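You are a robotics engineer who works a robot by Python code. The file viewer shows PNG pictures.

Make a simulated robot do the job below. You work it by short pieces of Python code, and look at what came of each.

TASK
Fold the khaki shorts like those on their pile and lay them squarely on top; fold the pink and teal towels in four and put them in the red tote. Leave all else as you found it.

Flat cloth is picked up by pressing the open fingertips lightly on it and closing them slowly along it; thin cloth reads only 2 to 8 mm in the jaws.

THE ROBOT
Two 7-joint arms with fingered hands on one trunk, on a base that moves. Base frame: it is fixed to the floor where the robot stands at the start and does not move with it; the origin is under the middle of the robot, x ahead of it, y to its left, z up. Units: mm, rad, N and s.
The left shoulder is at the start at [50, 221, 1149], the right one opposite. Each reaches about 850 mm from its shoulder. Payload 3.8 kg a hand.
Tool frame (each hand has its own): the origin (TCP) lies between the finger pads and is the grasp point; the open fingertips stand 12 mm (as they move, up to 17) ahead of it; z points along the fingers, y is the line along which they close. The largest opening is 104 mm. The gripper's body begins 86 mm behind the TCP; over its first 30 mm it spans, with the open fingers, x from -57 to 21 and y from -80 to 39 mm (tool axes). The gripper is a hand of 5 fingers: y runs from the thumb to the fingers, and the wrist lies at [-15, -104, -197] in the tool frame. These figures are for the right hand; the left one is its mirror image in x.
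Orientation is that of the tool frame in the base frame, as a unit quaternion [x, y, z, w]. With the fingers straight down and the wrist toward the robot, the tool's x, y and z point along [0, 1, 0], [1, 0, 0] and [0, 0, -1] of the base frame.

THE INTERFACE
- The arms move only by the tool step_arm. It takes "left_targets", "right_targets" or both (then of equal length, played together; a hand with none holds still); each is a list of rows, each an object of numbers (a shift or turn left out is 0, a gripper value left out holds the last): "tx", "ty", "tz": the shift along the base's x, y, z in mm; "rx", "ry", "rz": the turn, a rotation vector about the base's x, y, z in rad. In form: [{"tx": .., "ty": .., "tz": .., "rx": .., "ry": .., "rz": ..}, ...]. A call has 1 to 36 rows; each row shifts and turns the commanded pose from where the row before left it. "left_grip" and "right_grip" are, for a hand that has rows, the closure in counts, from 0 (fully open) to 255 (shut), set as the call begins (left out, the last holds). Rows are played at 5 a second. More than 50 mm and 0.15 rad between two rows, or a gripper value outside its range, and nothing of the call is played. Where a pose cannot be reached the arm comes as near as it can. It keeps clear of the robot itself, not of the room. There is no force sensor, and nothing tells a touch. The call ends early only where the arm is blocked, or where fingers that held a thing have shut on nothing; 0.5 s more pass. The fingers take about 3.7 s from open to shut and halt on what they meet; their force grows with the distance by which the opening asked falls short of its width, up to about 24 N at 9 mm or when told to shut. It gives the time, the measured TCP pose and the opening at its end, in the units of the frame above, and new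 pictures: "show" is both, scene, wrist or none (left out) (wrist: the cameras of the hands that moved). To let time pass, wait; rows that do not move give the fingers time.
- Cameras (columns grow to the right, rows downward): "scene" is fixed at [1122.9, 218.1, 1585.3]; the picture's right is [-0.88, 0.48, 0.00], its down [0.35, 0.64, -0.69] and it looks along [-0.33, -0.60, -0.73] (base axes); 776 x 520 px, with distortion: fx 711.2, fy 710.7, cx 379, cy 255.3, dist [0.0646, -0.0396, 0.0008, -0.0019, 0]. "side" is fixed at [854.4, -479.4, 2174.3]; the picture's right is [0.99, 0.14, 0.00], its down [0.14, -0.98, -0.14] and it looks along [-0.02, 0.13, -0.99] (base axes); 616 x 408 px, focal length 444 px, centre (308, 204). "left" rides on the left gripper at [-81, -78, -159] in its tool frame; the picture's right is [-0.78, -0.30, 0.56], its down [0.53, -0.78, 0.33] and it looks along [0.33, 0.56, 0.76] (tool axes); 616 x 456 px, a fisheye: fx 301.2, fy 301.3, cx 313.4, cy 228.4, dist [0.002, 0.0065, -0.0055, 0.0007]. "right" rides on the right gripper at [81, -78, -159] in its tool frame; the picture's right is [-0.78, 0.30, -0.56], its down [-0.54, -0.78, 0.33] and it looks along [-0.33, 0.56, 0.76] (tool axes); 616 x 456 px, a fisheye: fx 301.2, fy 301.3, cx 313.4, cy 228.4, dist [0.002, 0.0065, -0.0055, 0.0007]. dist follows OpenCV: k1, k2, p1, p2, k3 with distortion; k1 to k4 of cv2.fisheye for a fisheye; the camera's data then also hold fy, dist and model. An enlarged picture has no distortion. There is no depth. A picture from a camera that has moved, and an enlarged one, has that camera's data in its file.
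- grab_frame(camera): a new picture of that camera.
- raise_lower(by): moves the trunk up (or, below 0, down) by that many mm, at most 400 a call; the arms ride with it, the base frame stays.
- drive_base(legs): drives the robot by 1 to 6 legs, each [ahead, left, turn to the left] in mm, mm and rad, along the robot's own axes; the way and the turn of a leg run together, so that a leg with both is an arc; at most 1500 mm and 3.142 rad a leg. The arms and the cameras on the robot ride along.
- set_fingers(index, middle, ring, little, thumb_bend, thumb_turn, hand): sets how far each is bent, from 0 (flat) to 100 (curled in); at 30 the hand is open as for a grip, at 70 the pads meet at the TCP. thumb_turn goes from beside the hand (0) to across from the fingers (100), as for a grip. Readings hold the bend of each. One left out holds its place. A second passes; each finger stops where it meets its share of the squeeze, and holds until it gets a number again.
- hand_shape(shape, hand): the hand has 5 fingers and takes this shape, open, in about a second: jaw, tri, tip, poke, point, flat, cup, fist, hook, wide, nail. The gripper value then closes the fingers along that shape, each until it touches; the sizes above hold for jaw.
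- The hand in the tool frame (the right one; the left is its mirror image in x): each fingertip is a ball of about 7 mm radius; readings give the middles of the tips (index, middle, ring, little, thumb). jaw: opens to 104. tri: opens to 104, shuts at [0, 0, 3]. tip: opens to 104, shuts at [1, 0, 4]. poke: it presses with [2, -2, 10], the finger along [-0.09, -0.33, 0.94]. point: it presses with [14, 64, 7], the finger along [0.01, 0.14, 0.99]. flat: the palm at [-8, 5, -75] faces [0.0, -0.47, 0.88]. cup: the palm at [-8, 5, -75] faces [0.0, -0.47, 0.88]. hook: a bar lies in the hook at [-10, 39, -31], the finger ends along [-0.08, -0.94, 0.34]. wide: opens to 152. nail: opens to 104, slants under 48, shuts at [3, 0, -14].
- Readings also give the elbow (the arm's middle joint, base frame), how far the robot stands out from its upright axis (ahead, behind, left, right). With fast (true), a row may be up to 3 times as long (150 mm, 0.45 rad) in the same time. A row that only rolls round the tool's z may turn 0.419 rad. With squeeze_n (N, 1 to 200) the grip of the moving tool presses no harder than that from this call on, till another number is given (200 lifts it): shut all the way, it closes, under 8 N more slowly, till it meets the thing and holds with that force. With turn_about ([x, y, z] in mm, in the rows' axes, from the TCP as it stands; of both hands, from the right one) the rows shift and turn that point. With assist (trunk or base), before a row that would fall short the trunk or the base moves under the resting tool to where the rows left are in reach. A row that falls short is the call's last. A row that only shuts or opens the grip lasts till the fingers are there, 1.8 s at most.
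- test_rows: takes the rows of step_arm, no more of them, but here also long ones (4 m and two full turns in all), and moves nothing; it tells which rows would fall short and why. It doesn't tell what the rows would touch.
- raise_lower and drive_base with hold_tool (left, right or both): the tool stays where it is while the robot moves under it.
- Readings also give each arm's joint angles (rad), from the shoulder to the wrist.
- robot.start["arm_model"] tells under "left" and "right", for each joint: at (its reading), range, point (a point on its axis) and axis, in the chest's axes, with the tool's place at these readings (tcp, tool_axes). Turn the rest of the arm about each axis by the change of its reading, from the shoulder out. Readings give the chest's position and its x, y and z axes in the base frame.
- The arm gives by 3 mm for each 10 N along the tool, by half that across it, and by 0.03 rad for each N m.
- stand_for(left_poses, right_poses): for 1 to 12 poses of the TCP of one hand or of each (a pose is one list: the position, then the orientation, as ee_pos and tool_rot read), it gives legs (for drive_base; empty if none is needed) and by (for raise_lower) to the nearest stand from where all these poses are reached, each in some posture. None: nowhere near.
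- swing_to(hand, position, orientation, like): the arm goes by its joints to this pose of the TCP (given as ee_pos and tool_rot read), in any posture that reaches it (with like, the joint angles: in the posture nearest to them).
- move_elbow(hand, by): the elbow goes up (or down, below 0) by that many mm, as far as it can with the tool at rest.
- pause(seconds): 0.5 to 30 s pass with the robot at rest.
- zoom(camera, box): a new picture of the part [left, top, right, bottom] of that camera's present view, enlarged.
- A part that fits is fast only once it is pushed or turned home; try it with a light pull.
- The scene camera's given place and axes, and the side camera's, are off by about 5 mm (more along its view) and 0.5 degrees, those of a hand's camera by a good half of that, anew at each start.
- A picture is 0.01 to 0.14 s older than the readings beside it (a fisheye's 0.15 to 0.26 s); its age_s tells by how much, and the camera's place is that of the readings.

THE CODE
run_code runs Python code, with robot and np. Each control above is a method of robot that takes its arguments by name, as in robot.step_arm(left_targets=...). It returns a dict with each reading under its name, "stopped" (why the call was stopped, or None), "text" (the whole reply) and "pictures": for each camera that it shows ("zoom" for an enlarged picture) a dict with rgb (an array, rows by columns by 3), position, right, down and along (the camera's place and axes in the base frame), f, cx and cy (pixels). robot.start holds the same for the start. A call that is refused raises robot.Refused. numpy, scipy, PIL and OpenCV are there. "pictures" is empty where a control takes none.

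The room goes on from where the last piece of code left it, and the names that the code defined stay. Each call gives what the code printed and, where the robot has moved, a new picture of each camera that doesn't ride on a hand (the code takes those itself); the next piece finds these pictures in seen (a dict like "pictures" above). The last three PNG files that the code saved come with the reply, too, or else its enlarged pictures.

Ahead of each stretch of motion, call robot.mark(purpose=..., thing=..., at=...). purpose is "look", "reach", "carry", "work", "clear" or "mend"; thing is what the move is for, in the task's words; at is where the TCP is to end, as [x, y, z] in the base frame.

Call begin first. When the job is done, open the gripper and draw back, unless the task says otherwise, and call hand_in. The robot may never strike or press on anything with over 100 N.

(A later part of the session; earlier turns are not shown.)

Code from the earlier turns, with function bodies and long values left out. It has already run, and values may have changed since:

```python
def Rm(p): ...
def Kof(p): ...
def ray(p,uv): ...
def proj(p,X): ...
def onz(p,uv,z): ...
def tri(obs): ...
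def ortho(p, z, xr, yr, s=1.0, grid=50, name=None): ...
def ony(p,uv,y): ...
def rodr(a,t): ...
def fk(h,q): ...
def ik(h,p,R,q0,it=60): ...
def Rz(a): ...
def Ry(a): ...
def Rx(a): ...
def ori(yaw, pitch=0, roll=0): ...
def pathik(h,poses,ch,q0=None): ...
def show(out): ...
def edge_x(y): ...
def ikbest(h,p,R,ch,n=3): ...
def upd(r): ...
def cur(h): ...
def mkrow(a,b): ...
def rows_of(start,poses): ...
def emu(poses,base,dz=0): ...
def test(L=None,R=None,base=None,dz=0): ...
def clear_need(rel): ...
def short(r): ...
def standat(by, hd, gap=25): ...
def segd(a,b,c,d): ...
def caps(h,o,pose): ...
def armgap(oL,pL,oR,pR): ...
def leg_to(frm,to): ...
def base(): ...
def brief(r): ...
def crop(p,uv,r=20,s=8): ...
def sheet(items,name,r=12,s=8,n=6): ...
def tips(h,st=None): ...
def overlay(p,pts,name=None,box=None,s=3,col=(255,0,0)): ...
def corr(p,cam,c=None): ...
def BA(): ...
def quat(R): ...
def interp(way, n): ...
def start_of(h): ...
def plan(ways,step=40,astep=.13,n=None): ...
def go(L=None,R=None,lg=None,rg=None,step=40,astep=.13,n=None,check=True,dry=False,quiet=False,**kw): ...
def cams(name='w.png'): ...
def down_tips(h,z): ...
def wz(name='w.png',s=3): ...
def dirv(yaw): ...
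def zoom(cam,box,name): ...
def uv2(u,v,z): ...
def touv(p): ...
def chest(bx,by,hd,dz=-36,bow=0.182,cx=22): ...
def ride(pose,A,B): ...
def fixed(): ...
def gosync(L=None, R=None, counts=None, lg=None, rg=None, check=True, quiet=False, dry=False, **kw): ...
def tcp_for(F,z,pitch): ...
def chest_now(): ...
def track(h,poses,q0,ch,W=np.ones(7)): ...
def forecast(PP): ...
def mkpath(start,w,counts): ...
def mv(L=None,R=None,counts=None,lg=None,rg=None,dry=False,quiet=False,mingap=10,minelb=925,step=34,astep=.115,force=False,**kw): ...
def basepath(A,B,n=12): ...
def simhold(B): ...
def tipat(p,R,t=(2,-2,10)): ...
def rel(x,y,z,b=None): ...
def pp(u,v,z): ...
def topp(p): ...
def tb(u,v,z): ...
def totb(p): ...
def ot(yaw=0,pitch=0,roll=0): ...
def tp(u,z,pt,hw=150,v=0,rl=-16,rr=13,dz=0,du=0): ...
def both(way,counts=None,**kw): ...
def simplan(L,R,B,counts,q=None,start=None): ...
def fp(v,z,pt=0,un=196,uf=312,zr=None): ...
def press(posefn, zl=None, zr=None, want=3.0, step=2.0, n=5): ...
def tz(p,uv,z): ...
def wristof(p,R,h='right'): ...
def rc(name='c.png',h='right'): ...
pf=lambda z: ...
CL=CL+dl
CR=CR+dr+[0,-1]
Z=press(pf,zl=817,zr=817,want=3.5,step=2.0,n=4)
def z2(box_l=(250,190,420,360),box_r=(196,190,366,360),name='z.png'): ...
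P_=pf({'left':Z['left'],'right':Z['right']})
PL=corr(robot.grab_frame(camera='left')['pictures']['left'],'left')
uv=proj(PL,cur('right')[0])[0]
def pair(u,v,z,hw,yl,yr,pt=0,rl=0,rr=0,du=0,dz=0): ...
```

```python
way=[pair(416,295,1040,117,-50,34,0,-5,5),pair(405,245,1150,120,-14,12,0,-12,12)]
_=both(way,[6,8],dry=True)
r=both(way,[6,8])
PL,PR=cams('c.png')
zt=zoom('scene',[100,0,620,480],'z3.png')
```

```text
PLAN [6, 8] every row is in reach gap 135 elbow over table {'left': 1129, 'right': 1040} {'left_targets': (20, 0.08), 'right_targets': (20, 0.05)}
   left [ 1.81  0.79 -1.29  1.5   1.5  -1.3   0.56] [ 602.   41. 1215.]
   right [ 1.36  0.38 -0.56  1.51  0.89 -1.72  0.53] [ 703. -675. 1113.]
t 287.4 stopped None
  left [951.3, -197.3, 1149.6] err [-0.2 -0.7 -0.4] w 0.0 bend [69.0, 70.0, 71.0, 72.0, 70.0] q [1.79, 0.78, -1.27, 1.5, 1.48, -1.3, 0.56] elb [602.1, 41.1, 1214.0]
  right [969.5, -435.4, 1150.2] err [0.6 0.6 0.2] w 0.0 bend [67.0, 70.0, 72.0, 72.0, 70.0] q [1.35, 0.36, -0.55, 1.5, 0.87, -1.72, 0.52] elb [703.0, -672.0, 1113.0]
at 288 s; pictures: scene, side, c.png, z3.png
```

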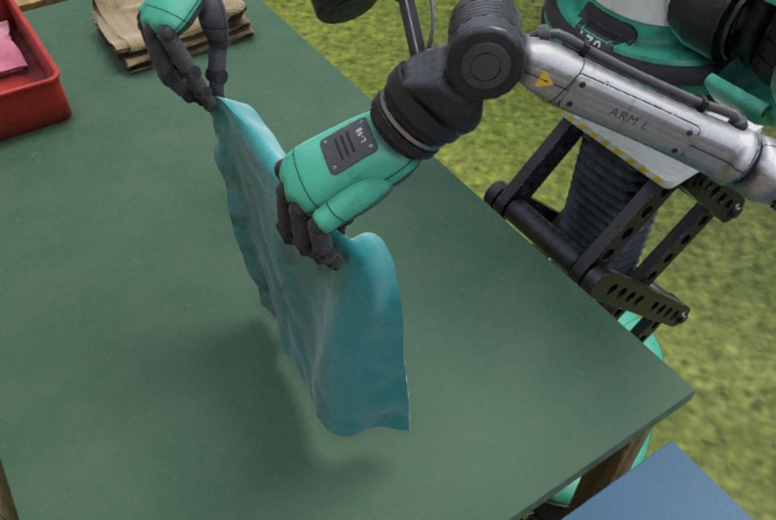

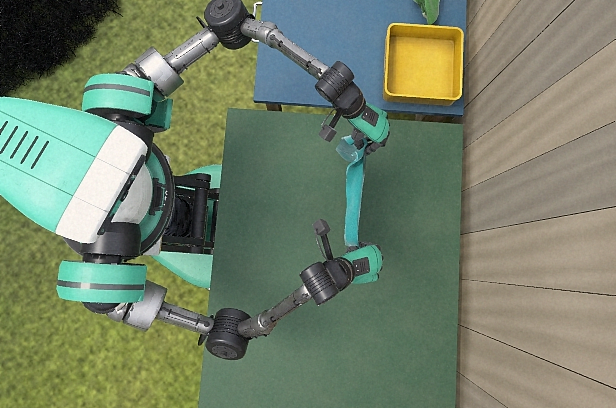

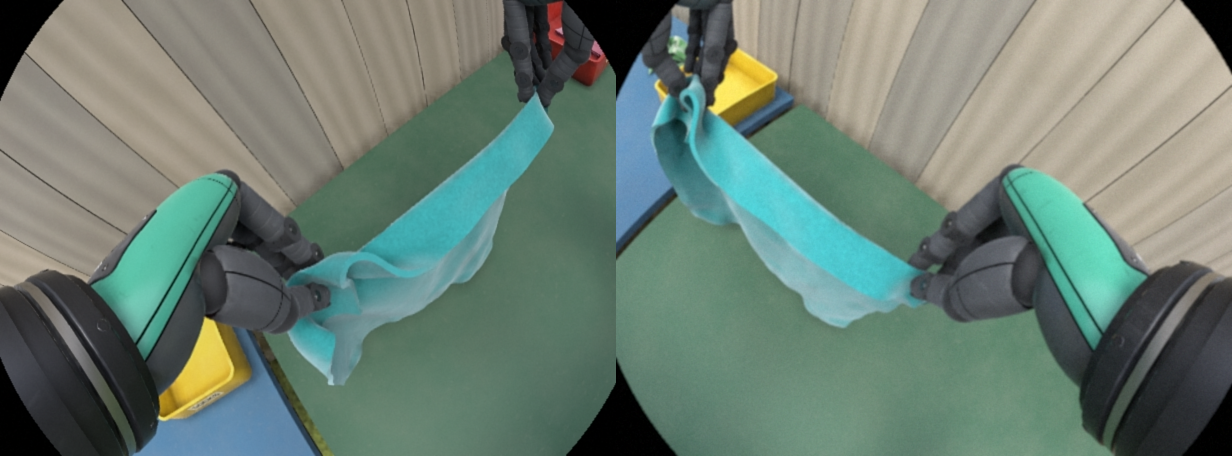

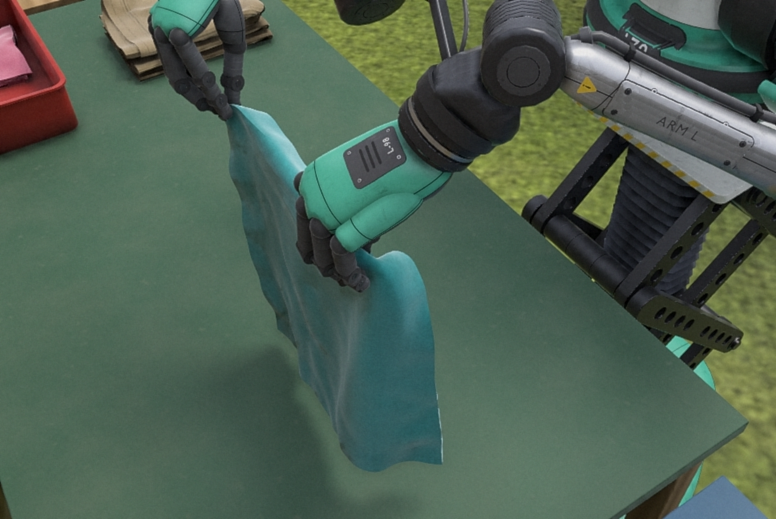

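```python
zl=zoom('left',[260,150,520,410],'z1.png')
zr=zoom('right',[20,70,320,370],'z2.png')
zt=zoom('scene',[190,180,480,460],'z3.png')
```

```text
at 291 s; pictures: z1.png, z2.png, z3.png
```

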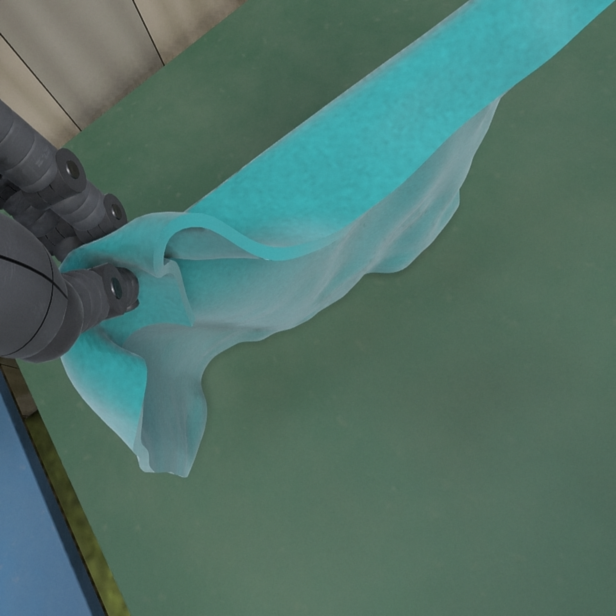

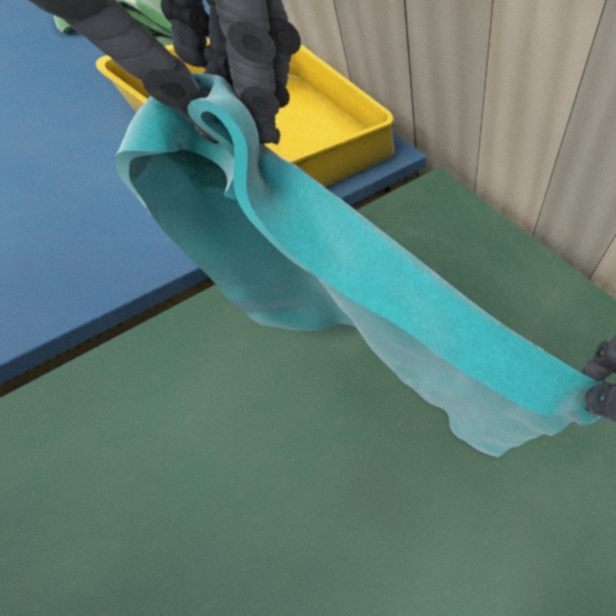

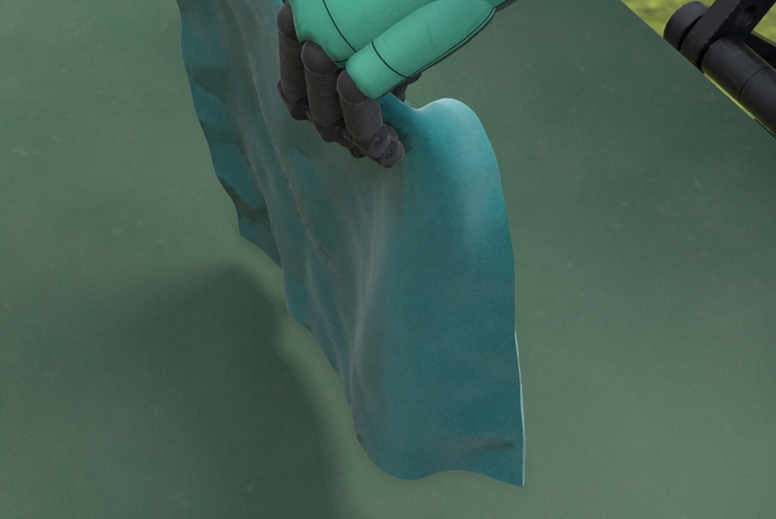

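```python
for nm,obs in [('LB',[(zt,(524,486)),(zl,(186,476))]),('LB2',[(zt,(524,486)),(zr,(258,322))]),('RB',[(zt,(240,235)),(zl,(460,200))]),('RB2',[(zt,(240,235)),(zr,(570,422))]),('RB3',[(zl,(395,272)),(zr,(497,456))]),('D tip',[(zl,(191,325)),(zr,(225,195))])]:
    q=tri(obs);print(nm,q,totb(q[0]))
```

```text
LB (array([ 907.3, -114.5,  867.6]), [array([ 0., -0.]), array([-0. , -0.1])]) [366.9 450.1]
LB2 (array([ 904.6, -116.8,  862.2]), [array([ 1.8, -0.5]), array([ 1.4, -0.3])]) [364. 448.]
RB (array([ 974.8, -431.6,  808.8]), [array([-7.3, -3.6]), array([-0.7,  6.8])]) [411.2 128.9]
RB2 (array([1012.8, -430.7,  853.7]), [array([-64.2, -22. ]), array([-36.1,   9.6])]) [449.2 127.1]
RB3 (array([1013.1, -416.7,  530.3]), [array([-2.4, -2.6]), array([-1.4,  1.8])]) [450.5 141.1]
D tip (array([ 925.5, -206.6, 1119.4]), [array([1.2, 1.6]), array([ 1.3, -0.9])]) [378.3 356.9]
at 291 s; pictures: none, as the robot has not moved
```

```python
way=[pair(412,212,1140,120,-34,14,0,-30,16,dz=-15)]
_=both(way+[pair(385,208,1098,120,-34,14,5,-30,16,dz=-15),pair(195,208,940,120,-34,14,5,-30,16,dz=-12),pair(260,208,925,120,-25,10,-10,-20,12,dz=-8,du=-6),pair(345,208,838,119,-8,4,-25,-8,6,du=-15)],[5,3,9,4,6],dry=True)
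r=both(way,[5])
PL,PR=cams('c.png')
zt=zoom('scene',[160,100,480,460],'z3.png')
```

```text
PLAN [5, 3, 9, 4, 6] right hand would fall short: row 17 (row 17: joint 4 at its end (1 is at the shoulder); short by 6.0 mm and 0.0 rad; another posture of the arm reaches the last pose; with assist the robot looks for a place from which the rows are in reach) gap 87 elbow over table {'left': 1096, 'right': 981} {'left_targets': (36, 0.09), 'right_targets': (36, 0.07)}
   left [ 1.31  0.68 -1.42  1.51  1.29 -1.19  0.77] [ 610.   16. 1096.]
   right [ 0.89  0.4  -0.67  1.38  0.75 -1.58  0.52] [ 642. -685.  999.]
t 292.6 stopped None
  left [960.8, -230.0, 1124.9] err [-0.1 -0.9 -0.1] w 0.0 bend [69.0, 70.0, 71.0, 72.0, 70.0] q [1.62, 0.65, -1.11, 1.17, 1.87, -1.3, 0.07] elb [629.1, 11.0, 1177.0]
  right [979.2, -467.1, 1154.8] err [ 0.9  1.3 -0.2] w 0.0 bend [67.0, 70.0, 72.0, 72.0, 70.0] q [1.34, 0.41, -0.47, 1.45, 0.95, -1.7, 0.43] elb [698.0, -687.0, 1112.1]
at 293 s; pictures: scene, side, c.png, z3.png
```

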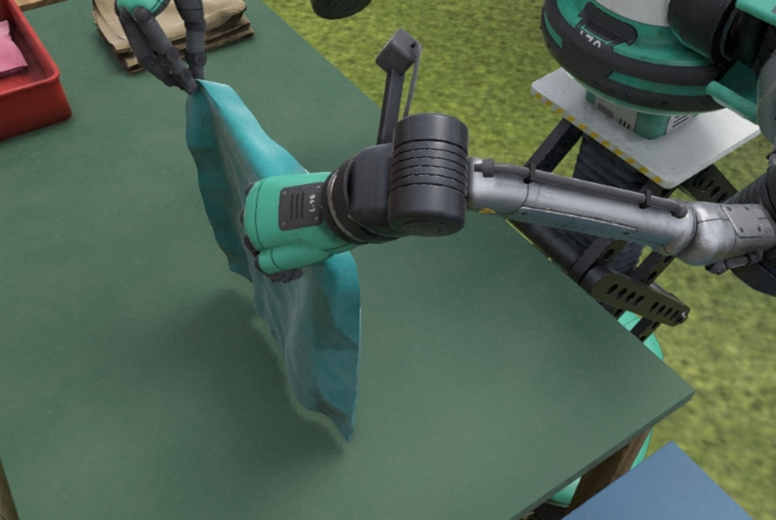

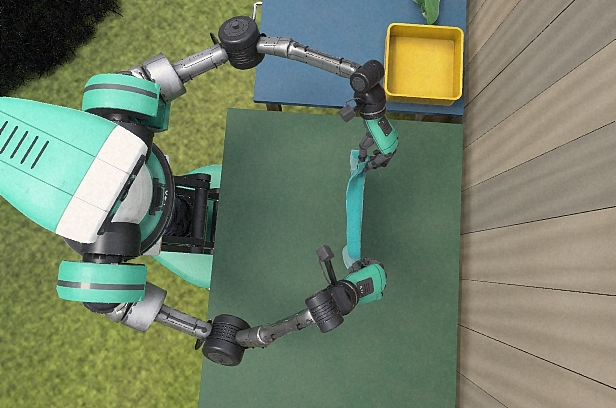

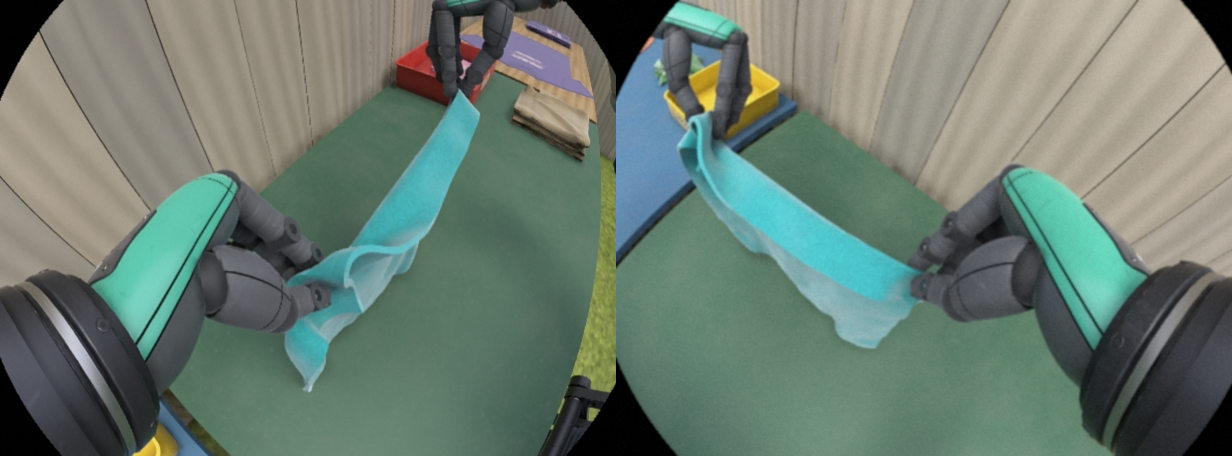

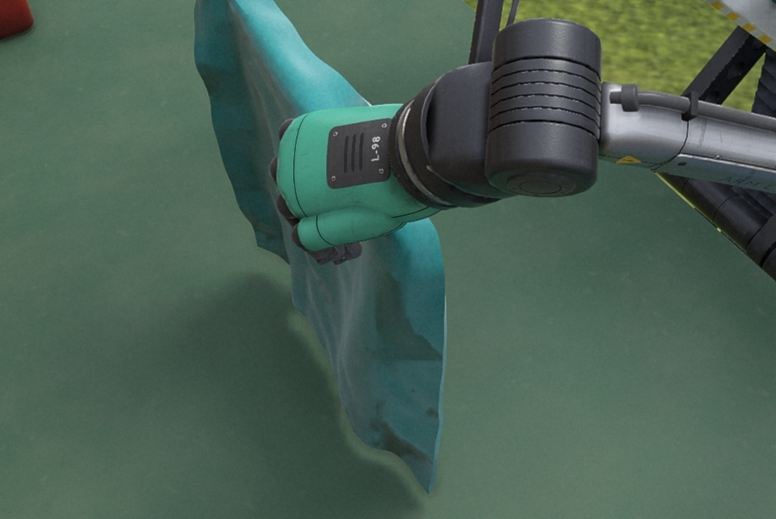

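```python
for nm,obs in [('LB',[(zt,(429,492)),(PL,(307,391))]),('RB',[(zt,(258,246)),(PR,(875-616,348))]),('RB',[(zt,(258,246)),(PR,(908-616,315))]),('flute',[(PL,(405,272)),(PR,(870-616,348))])]:
    q=tri(obs);print(nm,q,totb(q[0]))
print([tz(zt,(258,246),z) for z in(815,830,845)])
zr=zoom('right',[170,230,330,390],'z2.png')
```

```text
LB (array([ 953.9, -167. ,  826.9]), [array([2.8, 0.2]), array([-0.4, -1.4])]) [409.5 394.4]
RB (array([ 981.6, -488.5,  829.3]), [array([-0.4, -0. ]), array([-0.2,  0.1])]) [413.9  71.7]
RB (array([1016.4, -473.7,  875.6]), [array([-37.5,  -9.2]), array([-21.7,   7.3])]) [449.7  84. ]
flute (array([ 986.3, -487. ,  710.2]), [array([-3.3, -3.2]), array([-3.5,  3.4])]) [418.6  72.9]
[array([410.,  59.]), array([414.,  73.]), array([417.,  86.])]
at 294 s; pictures: z2.png
```

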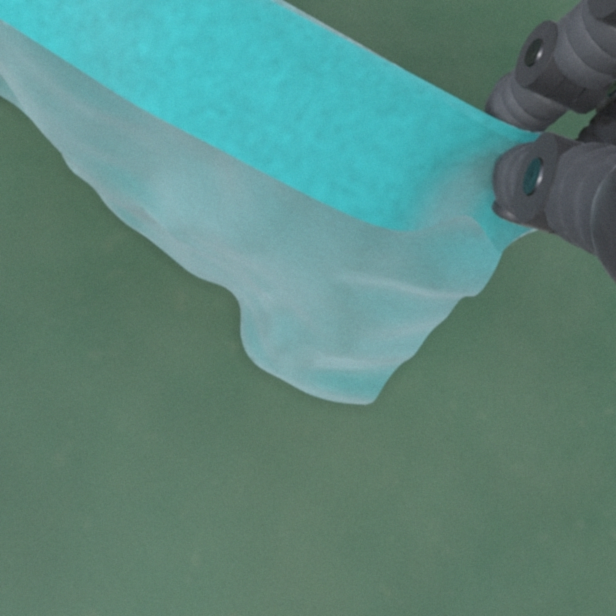

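```python
way=[pair(378,212,1117,120,-34,14,0,-30,16,dz=-15),pair(340,212,1098,120,-34,16,0,-30,18,dz=-15),pair(212,212,950,120,-34,22,0,-30,22,dz=-14)]
_=both(way,[2,2,8],dry=True)
r=both(way,[2,2,8])
PL,PR=cams('c.png')
zd=zoom('side',[250,120,400,300],'z2.png')
zt=zoom('scene',[200,160,520,460],'z3.png')
```

```text
PLAN [2, 2, 8] every row is in reach gap 192 elbow over table {'left': 1129, 'right': 974} {'left_targets': (28, 0.0), 'right_targets': (29, 0.02)}
   left [ 1.14  1.27 -1.24  2.14  1.68 -0.75  0.28] [ 475.  116. 1129.]
   right [ 0.3   0.72 -0.14  2.33  1.05 -1.45  0.48] [ 509. -787.  967.]
t 296.4 stopped None
  left [760.5, -244.4, 936.3] err [-0.9 -0.9  0.3] w 0.0 bend [69.0, 70.0, 71.0, 72.0, 70.0] q [1.18, 1.28, -1.27, 2.16, 1.69, -0.74, 0.29] elb [474.0, 117.0, 1129.9]
  right [779.1, -482.5, 964.5] err [0.3 0.4 0.5] w 0.0 bend [66.0, 71.0, 72.0, 72.0, 70.0] q [0.32, 0.76, -0.16, 2.34, 1.06, -1.44, 0.51] elb [513.0, -793.7, 970.0]
at 297 s; pictures: scene, side, c.png, z2.png, z3.png
```

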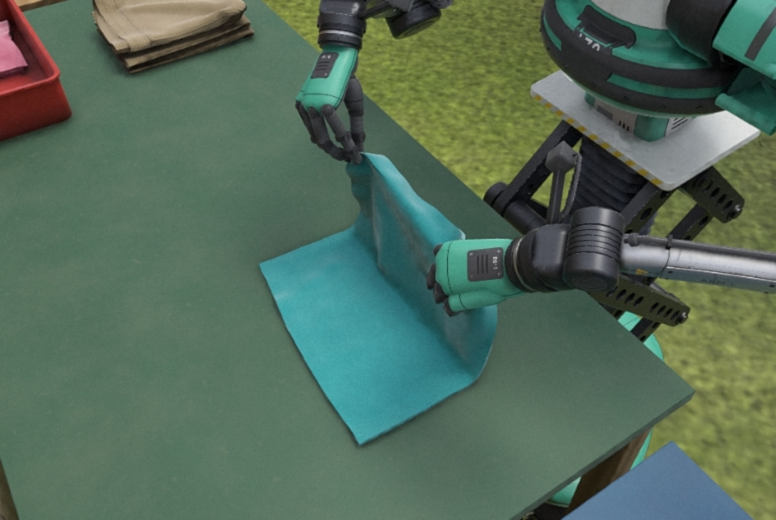

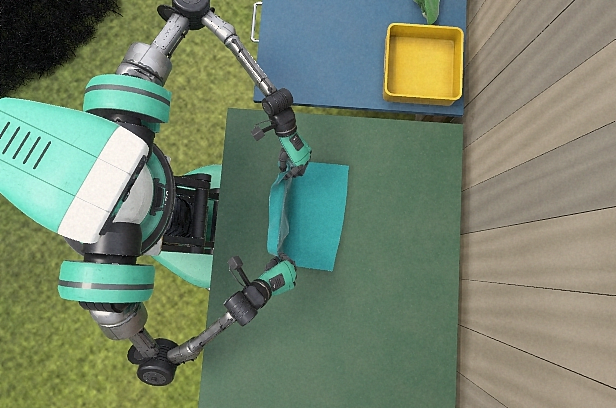

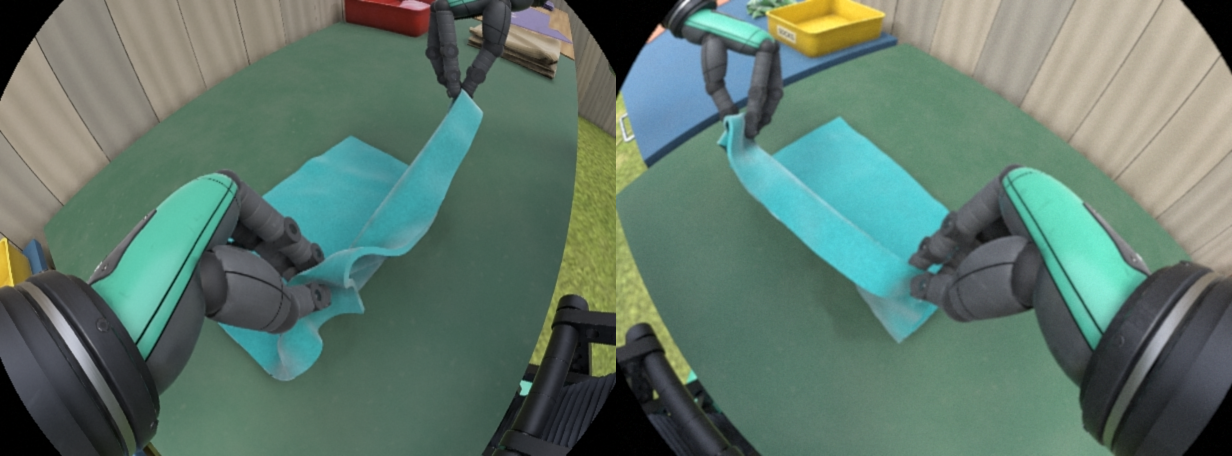

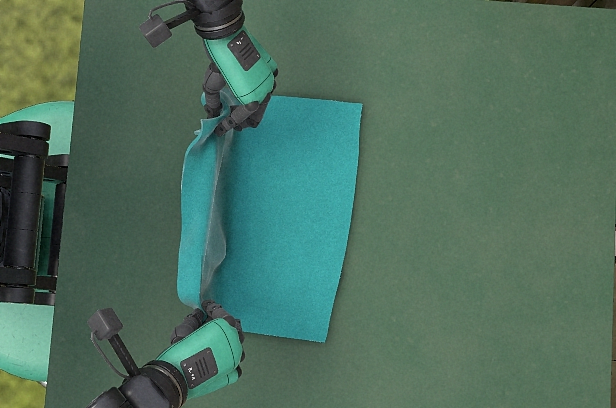

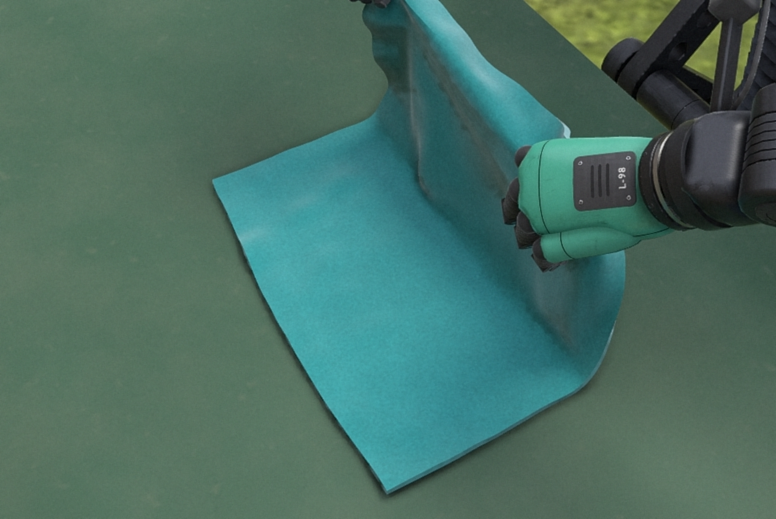

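```python
for nm,obs in [('FR',[(zt,(212,180)),(zd,(326,342))]),('FL',[(zt,(387,490)),(zd,(363,103))])]:
    q=tri(obs);print(nm,q,totb(q[0]))
print([tz(zd,uv,809) for uv in[(326,342),(340,278),(352,210),(363,103),(275,97),(245,333)]])
zl=zoom('left',[250,60,520,390],'z1.png')
zr=zoom('right',[80,90,340,350],'z2.png')
zd2=zoom('side',[240,150,330,270],'z3.png')
```

```text
FR (array([ 938. , -497.3,  811.2]), [array([-1.2,  0.1]), array([-0.7, -0.3])]) [369.7  66.1]
FL (array([ 944.5, -165.6,  815.6]), [array([-1.7,  0.2]), array([-0.7, -0.4])]) [400.3 396.4]
[array([371.,  66.]), array([384., 153.]), array([395., 247.]), array([402., 397.]), array([279., 397.]), array([261.,  70.])]
at 297 s; pictures: z1.png, z2.png, z3.png
```

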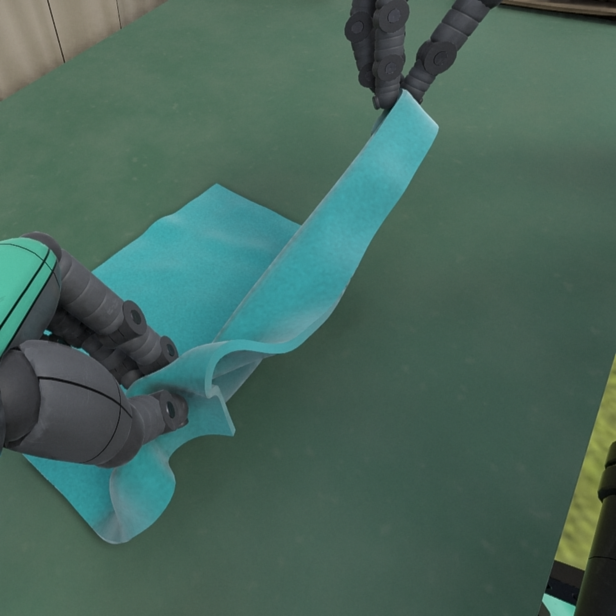

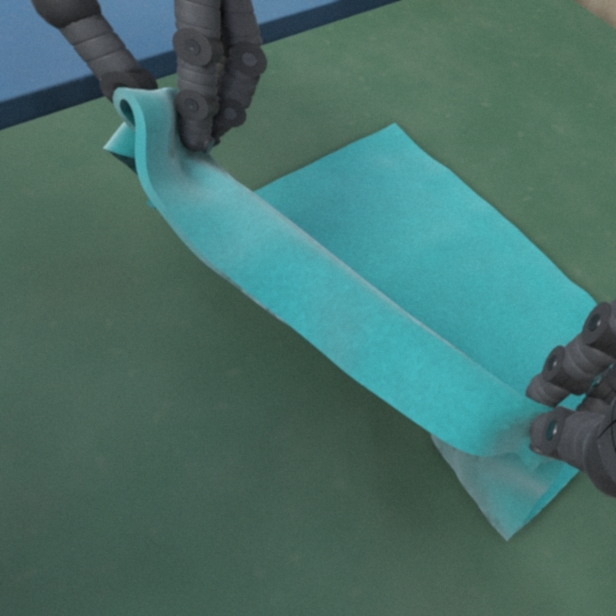

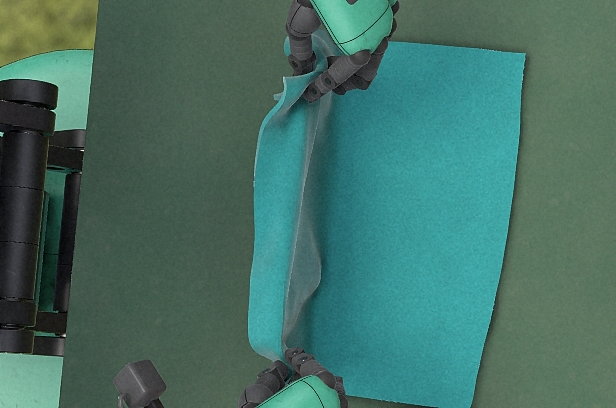

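```python
way=[pair(255,212,940,120,-24,14,-6,-27,18,dz=-11,du=1),pair(312,212,895,119.5,-6,2,-17,-22,13,dz=-4,du=4),pair(343,212,832,119,10,-10,-26,-18,8,dz=2,du=6)]
_=both(way,[3,4,5],dry=True)
r=both(way,[3,4,5])
PL,PR=cams('c.png')
zd=zoom('side',[250,140,400,290],'z2.png')
zt=zoom('scene',[200,160,520,460],'z3.png')
```

```text
PLAN [3, 4, 5] every row is in reach gap 77 elbow over table {'left': 1096, 'right': 972} {'left_targets': (19, 0.09), 'right_targets': (20, 0.07)}
   left [ 1.34  0.69 -1.45  1.5   1.23 -1.18  1.15] [ 611.   18. 1096.]
   right [ 0.82  0.41 -0.68  1.51  0.62 -1.68  0.82] [ 630. -686.  982.]
t 299.7 stopped None
  left [898.4, -235.5, 834.0] err [ 0.3 -0.9  0. ] w 0.0 bend [69.0, 70.0, 71.0, 72.0, 70.0] q [1.35, 0.69, -1.47, 1.5, 1.24, -1.17, 1.15] elb [612.0, 18.0, 1099.9]
  right [905.1, -472.1, 830.0] err [1.7 0.8 0. ] w 0.0 bend [67.0, 70.0, 72.0, 72.0, 70.0] q [0.82, 0.4, -0.67, 1.5, 0.61, -1.68, 0.81] elb [630.0, -684.0, 983.1]
at 300 s; pictures: scene, side, c.png, z2.png, z3.png
```

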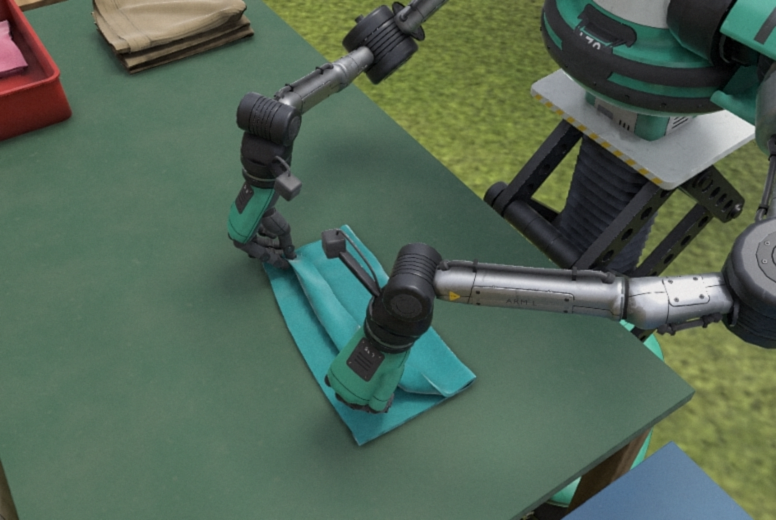

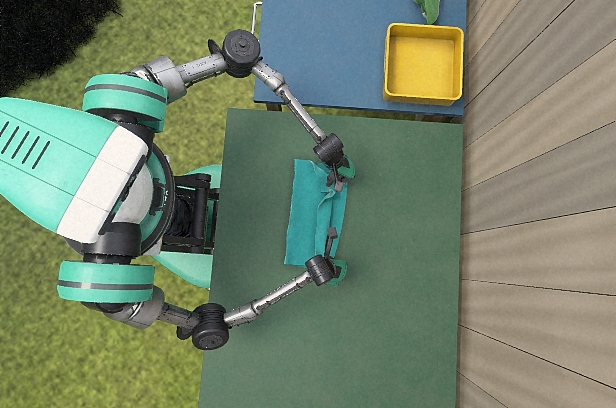

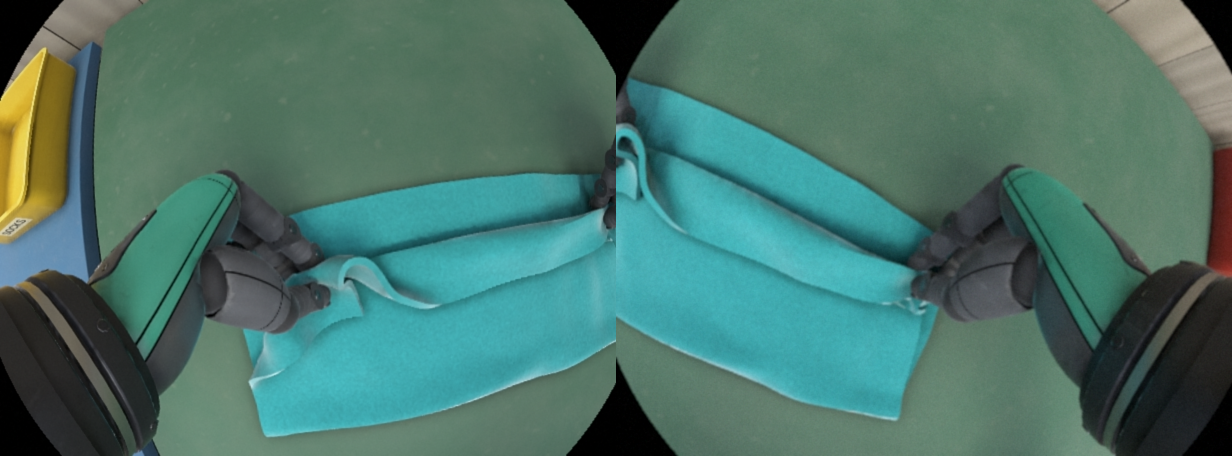

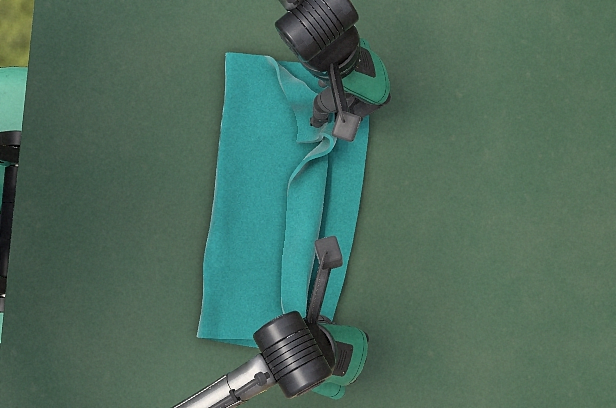

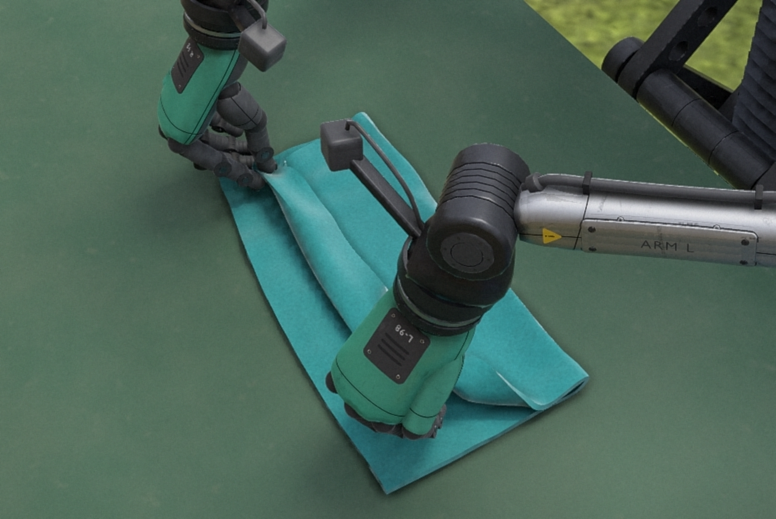

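```python
robot.mark(purpose='clear',thing='teal towel',at=[float(x) for x in tb(385,85,900)])
way=[pair(346,212,832,119,10,-10,-26,-18,8,dz=2,du=6),pair(364,212,834,121,8,-8,-24,-16,8,dz=2,du=7),pair(388,212,850,128,0,0,-16,-12,6,dz=2,du=8),pair(390,212,905,135,-12,12,-6,-6,4,dz=0,du=5)]
_=both(way,[2,4,3,3],dry=True)
r=both(way,[2,4,3,3],lg=140,rg=140)
PL,PR=cams('c.png')
zd=zoom('side',[250,140,400,290],'z2.png')
zt=zoom('scene',[200,160,520,460],'z3.png')
```

```text
PLAN [2, 4, 3, 3] every row is in reach gap 77 elbow over table {'left': 1100, 'right': 983} {'left_targets': (23, 0.1), 'right_targets': (25, 0.09)}
   left [ 1.45  0.77 -1.46  1.59  1.15 -1.02  0.73] [ 604.   36. 1127.]
   right [ 0.85  0.53 -0.61  1.65  0.71 -1.43  0.43] [ 628. -722. 1001.]
t 302.7 stopped None
  left [942.9, -215.8, 905.3] err [ 0.  -0.5  0.3] w 47.3 bend [52.0, 52.0, 52.0, 52.0, 53.0] q [1.46, 0.77, -1.46, 1.6, 1.15, -1.02, 0.73] elb [604.0, 36.0, 1128.2]
  right [952.7, -484.4, 904.9] err [ 0.3  0.9 -0.1] w 47.3 bend [52.0, 52.0, 52.0, 52.0, 52.0] q [0.85, 0.52, -0.61, 1.66, 0.7, -1.44, 0.43] elb [629.1, -720.0, 999.9]
at 303 s; pictures: scene, side, c.png, z2.png, z3.png
```

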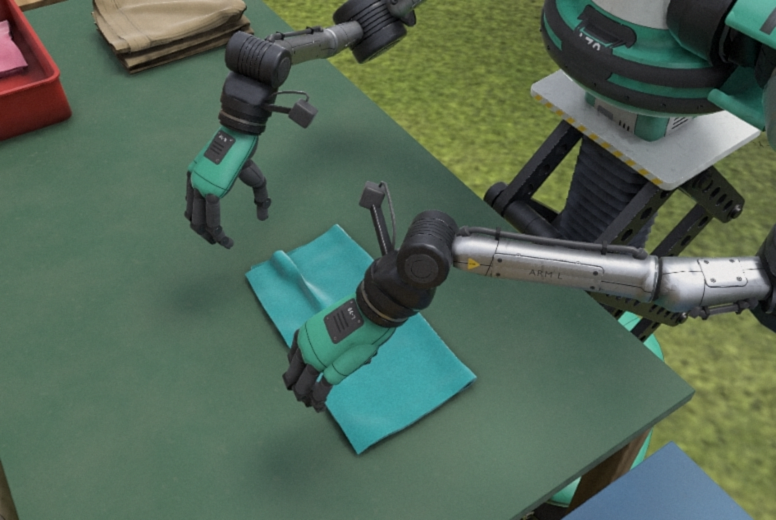

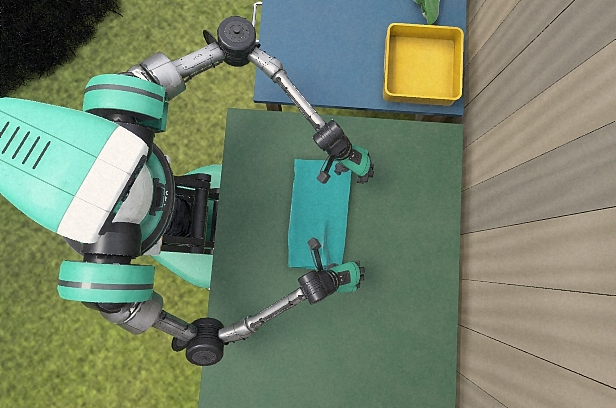

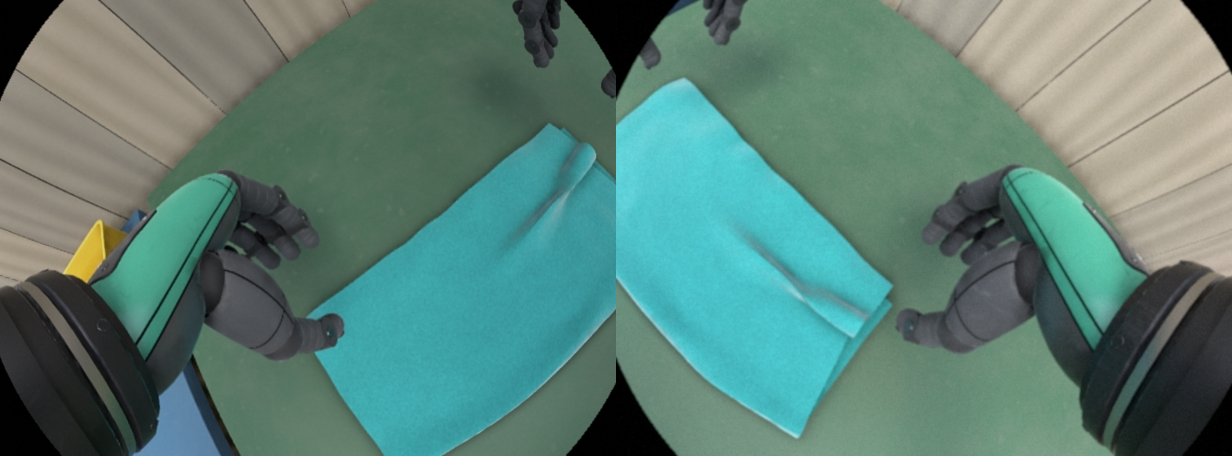

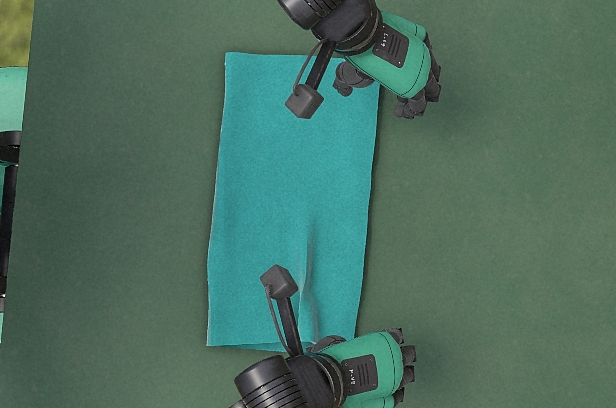

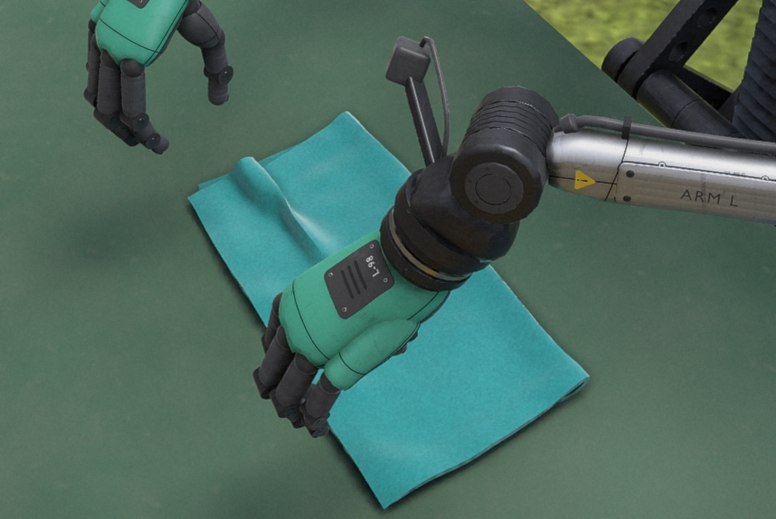

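```python
zr=zoom('right',[100,200,320,450],'z1.png')
zt1=zoom('scene',[235,215,355,320],'z2.png')
zt2=zoom('scene',[330,360,490,465],'z3.png')
for nm,obs in [('top FR',[(zt,(188,197)),(PR,(893-616,287)),(PL,(550,123))]),('bot FR',[(zt,(198,183)),(PR,(892-616,303)),(PL,(565,128))]),('NR',[(zt,(346,111)),(PR,(798-616,437)),(zd,(207,346))]),('top FL',[(zt,(384,507)),(PR,(686-616,78))]),('NL',[(zt,(589,376)),(zd,(226,52))])]:
    q=tri(obs);print(nm,q,totb(q[0]))
print([tz(zd,uv,815) for uv in[(217,190),(371,190),(378,110),(362,290)]])
```

```text
top FR (array([ 962.4, -487.5,  813.3]), [array([-0.2, -0.5]), array([-2. ,  2.1]), array([-1.8, -1.7])]) [394.8  74.1]
bot FR (array([ 948.8, -496.7,  814.2]), [array([ 0.7, -0.2]), array([-2.6,  3.2]), array([-2.8, -3.2])]) [380.5  66. ]
NR (array([ 802.8, -506.9,  821.1]), [array([ 0.9, -0.2]), array([-1.2, -0.1]), array([1. , 1.1])]) [234.2  66.3]
top FL (array([ 950.2, -157. ,  811.3]), [array([ 0.1, -0. ]), array([0., 0.])]) [406.6 404.6]
NL (array([ 773.5, -171.4,  822.2]), [array([-0.9,  0.1]), array([-0.5, -0.3])]) [229.3 403.1]
[array([231., 244.]), array([406., 256.]), array([409., 349.]), array([402., 142.])]
at 303 s; pictures: z1.png, z2.png, z3.png
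```

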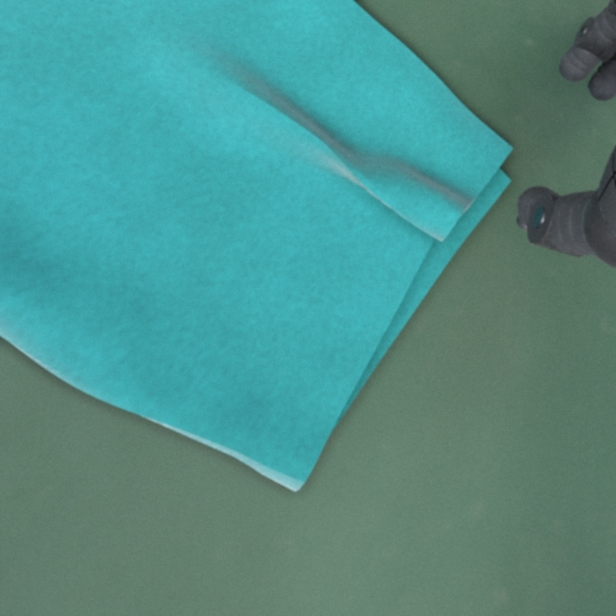

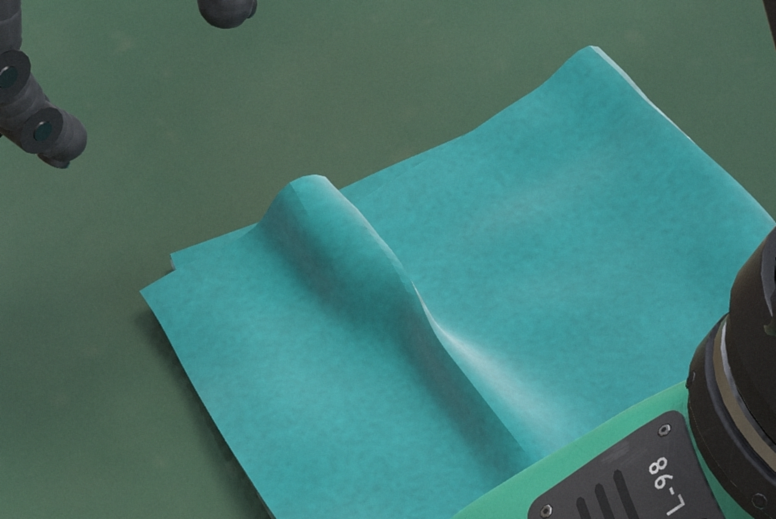

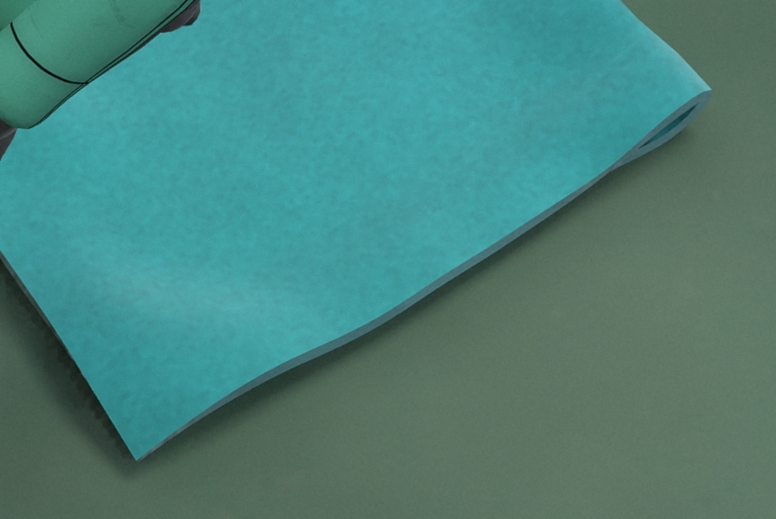

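```python
for nm,obs in [('crest',[(zt1,(316,176)),(zr,(444,238))]),('far foot',[(zt1,(255,223)),(zr,(480,197))]),('mid crest',[(zt1,(425,300)),(zr,(345,158))])]:
    q=tri(obs);print(nm,q,totb(q[0]))
print([tz(zr,uv,814) for uv in[(432,241),(345,415),(210,55),(365,188)]])
```

```text
crest (array([ 904.3, -486.3,  832.4]), [array([0.6, 0.1]), array([ 0.4, -0.2])]) [336.9  79.6]
far foot (array([ 928.2, -486.4,  825.6]), [array([-10.5,  -2.7]), array([-6.1,  1.8])]) [360.7  77.7]
mid crest (array([ 899. , -425.8,  833.8]), [array([-7.1,  0. ]), array([-4.7,  1.8])]) [336.  140.3]
[array([334.,  80.]), array([259.,  65.]), array([340., 218.]), array([335., 123.])]
at 303 s; pictures: none, as the robot has not moved
```

```python
robot.mark(purpose='work',thing='teal towel',at=[float(x) for x in tb(312,108,819)])
pf=lambda z:{'right':(tb(324,108,z['right']),ot(0))}
r=mv(R=[(tb(332,104,868),ot(2,-1,0)),pf({'right':845})['right'],pf({'right':820})['right']],counts=[4,2,3],rg=50)
Z=press(pf,zr=820,want=2.0,step=2.0,n=4);print(Z)
PR=rc()
zt1=zoom('scene',[215,190,375,320],'z2.png')
```

```text
t 304.8 stopped None
  right [890.0, -458.3, 820.1] err [0.7 0.5 0.1] w 83.2 bend [38.0, 38.0, 38.0, 40.0, 38.0] q [0.6, 0.55, -0.77, 1.89, 0.27, -1.38, 0.83] elb [575.9, -727.1, 956.8]
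{'right': (818.0, np.float64(818.4))}
{'right': (816.0, np.float64(817.6))}
{'right': (814.0, np.float64(817.4))}
{'right': np.float64(815.4)}
at 306 s; pictures: scene, side, c.png, z2.png
```

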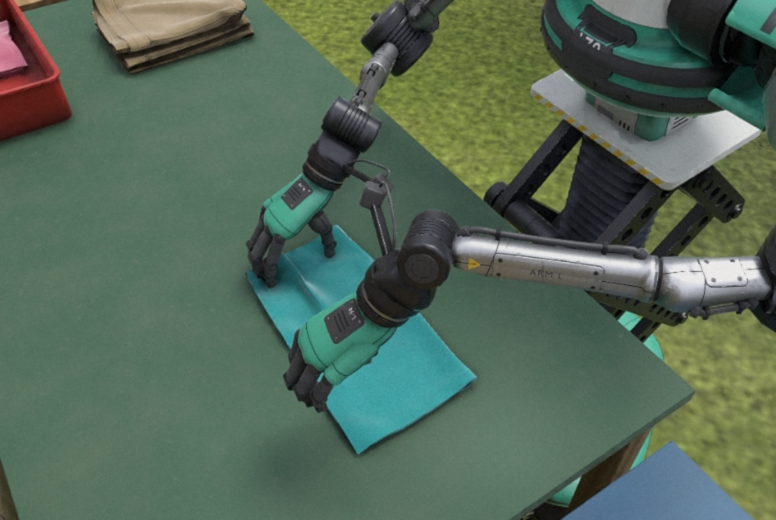

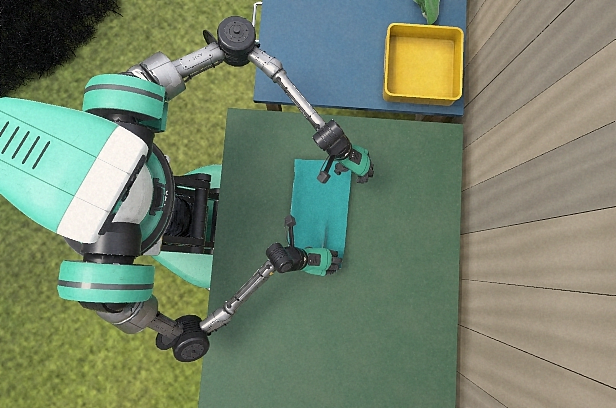

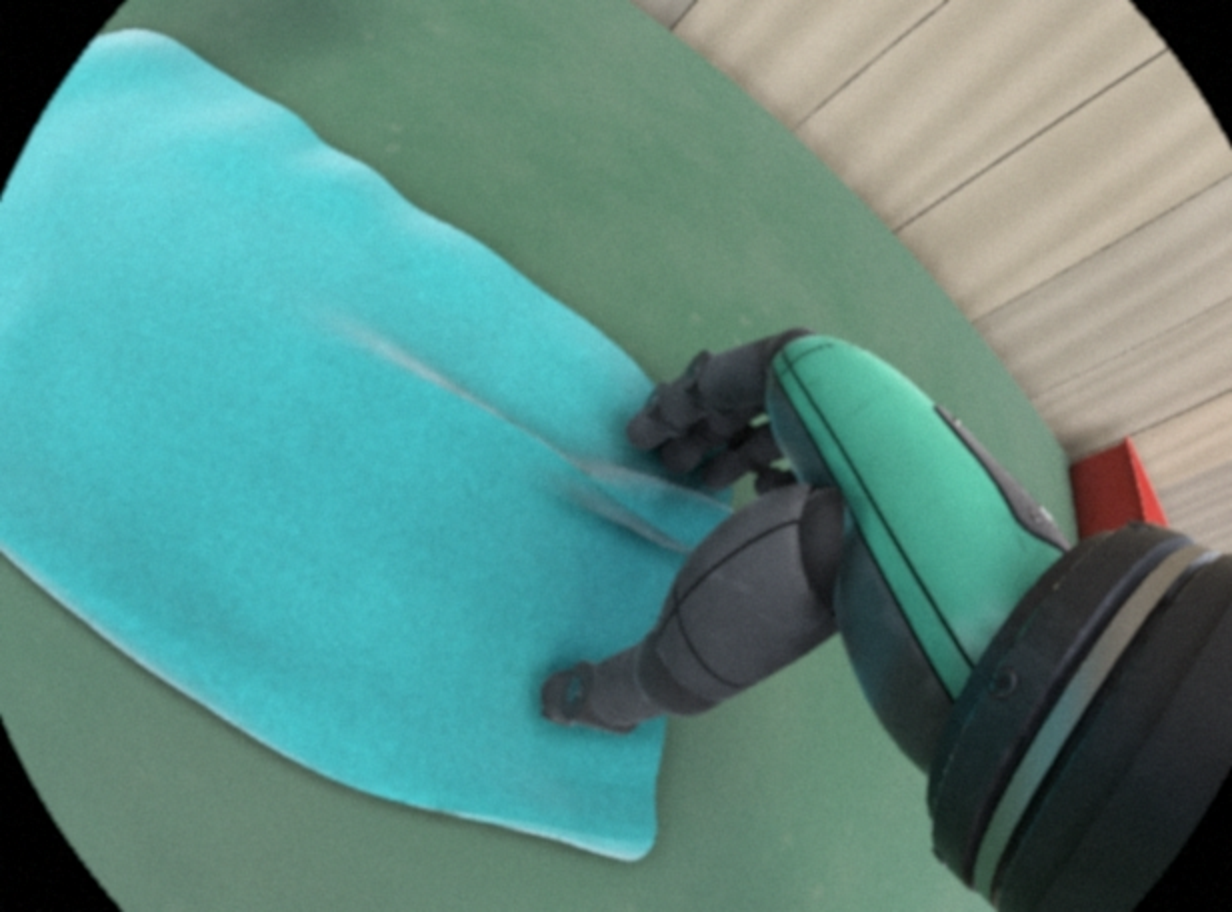

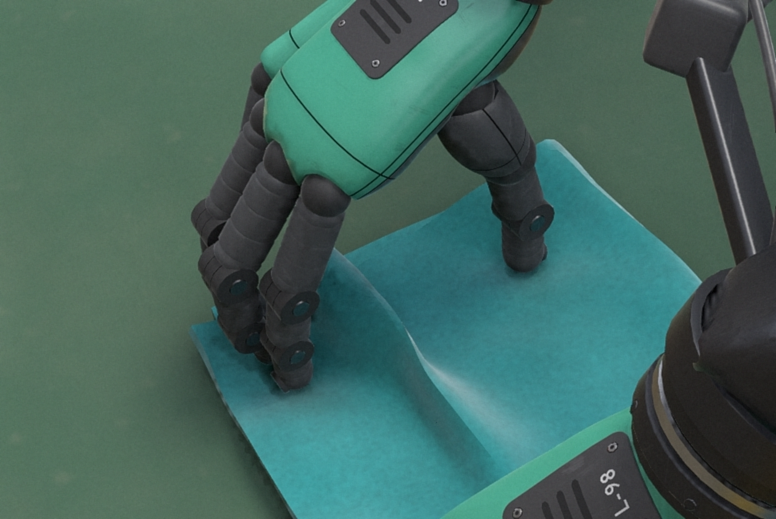

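```python
r=mv(R=[(tb(323,108,815),ot(0)),(tb(309,108,815),ot(0)),(tb(308,108,815),ot(0))],counts=[1,4,1],rg=0)
PR=rc()
zt1=zoom('scene',[215,190,375,320],'z2.png')
```

```text
t 307.9 stopped None
  right [873.6, -459.7, 816.3] err [0.2 0.3 1.3] w 96.1 bend [30.0, 29.0, 30.0, 30.0, 36.0] q [0.56, 0.57, -0.77, 1.94, 0.25, -1.4, 0.86] elb [566.0, -733.0, 954.1]
at 309 s; pictures: scene, side, c.png, z2.png
```

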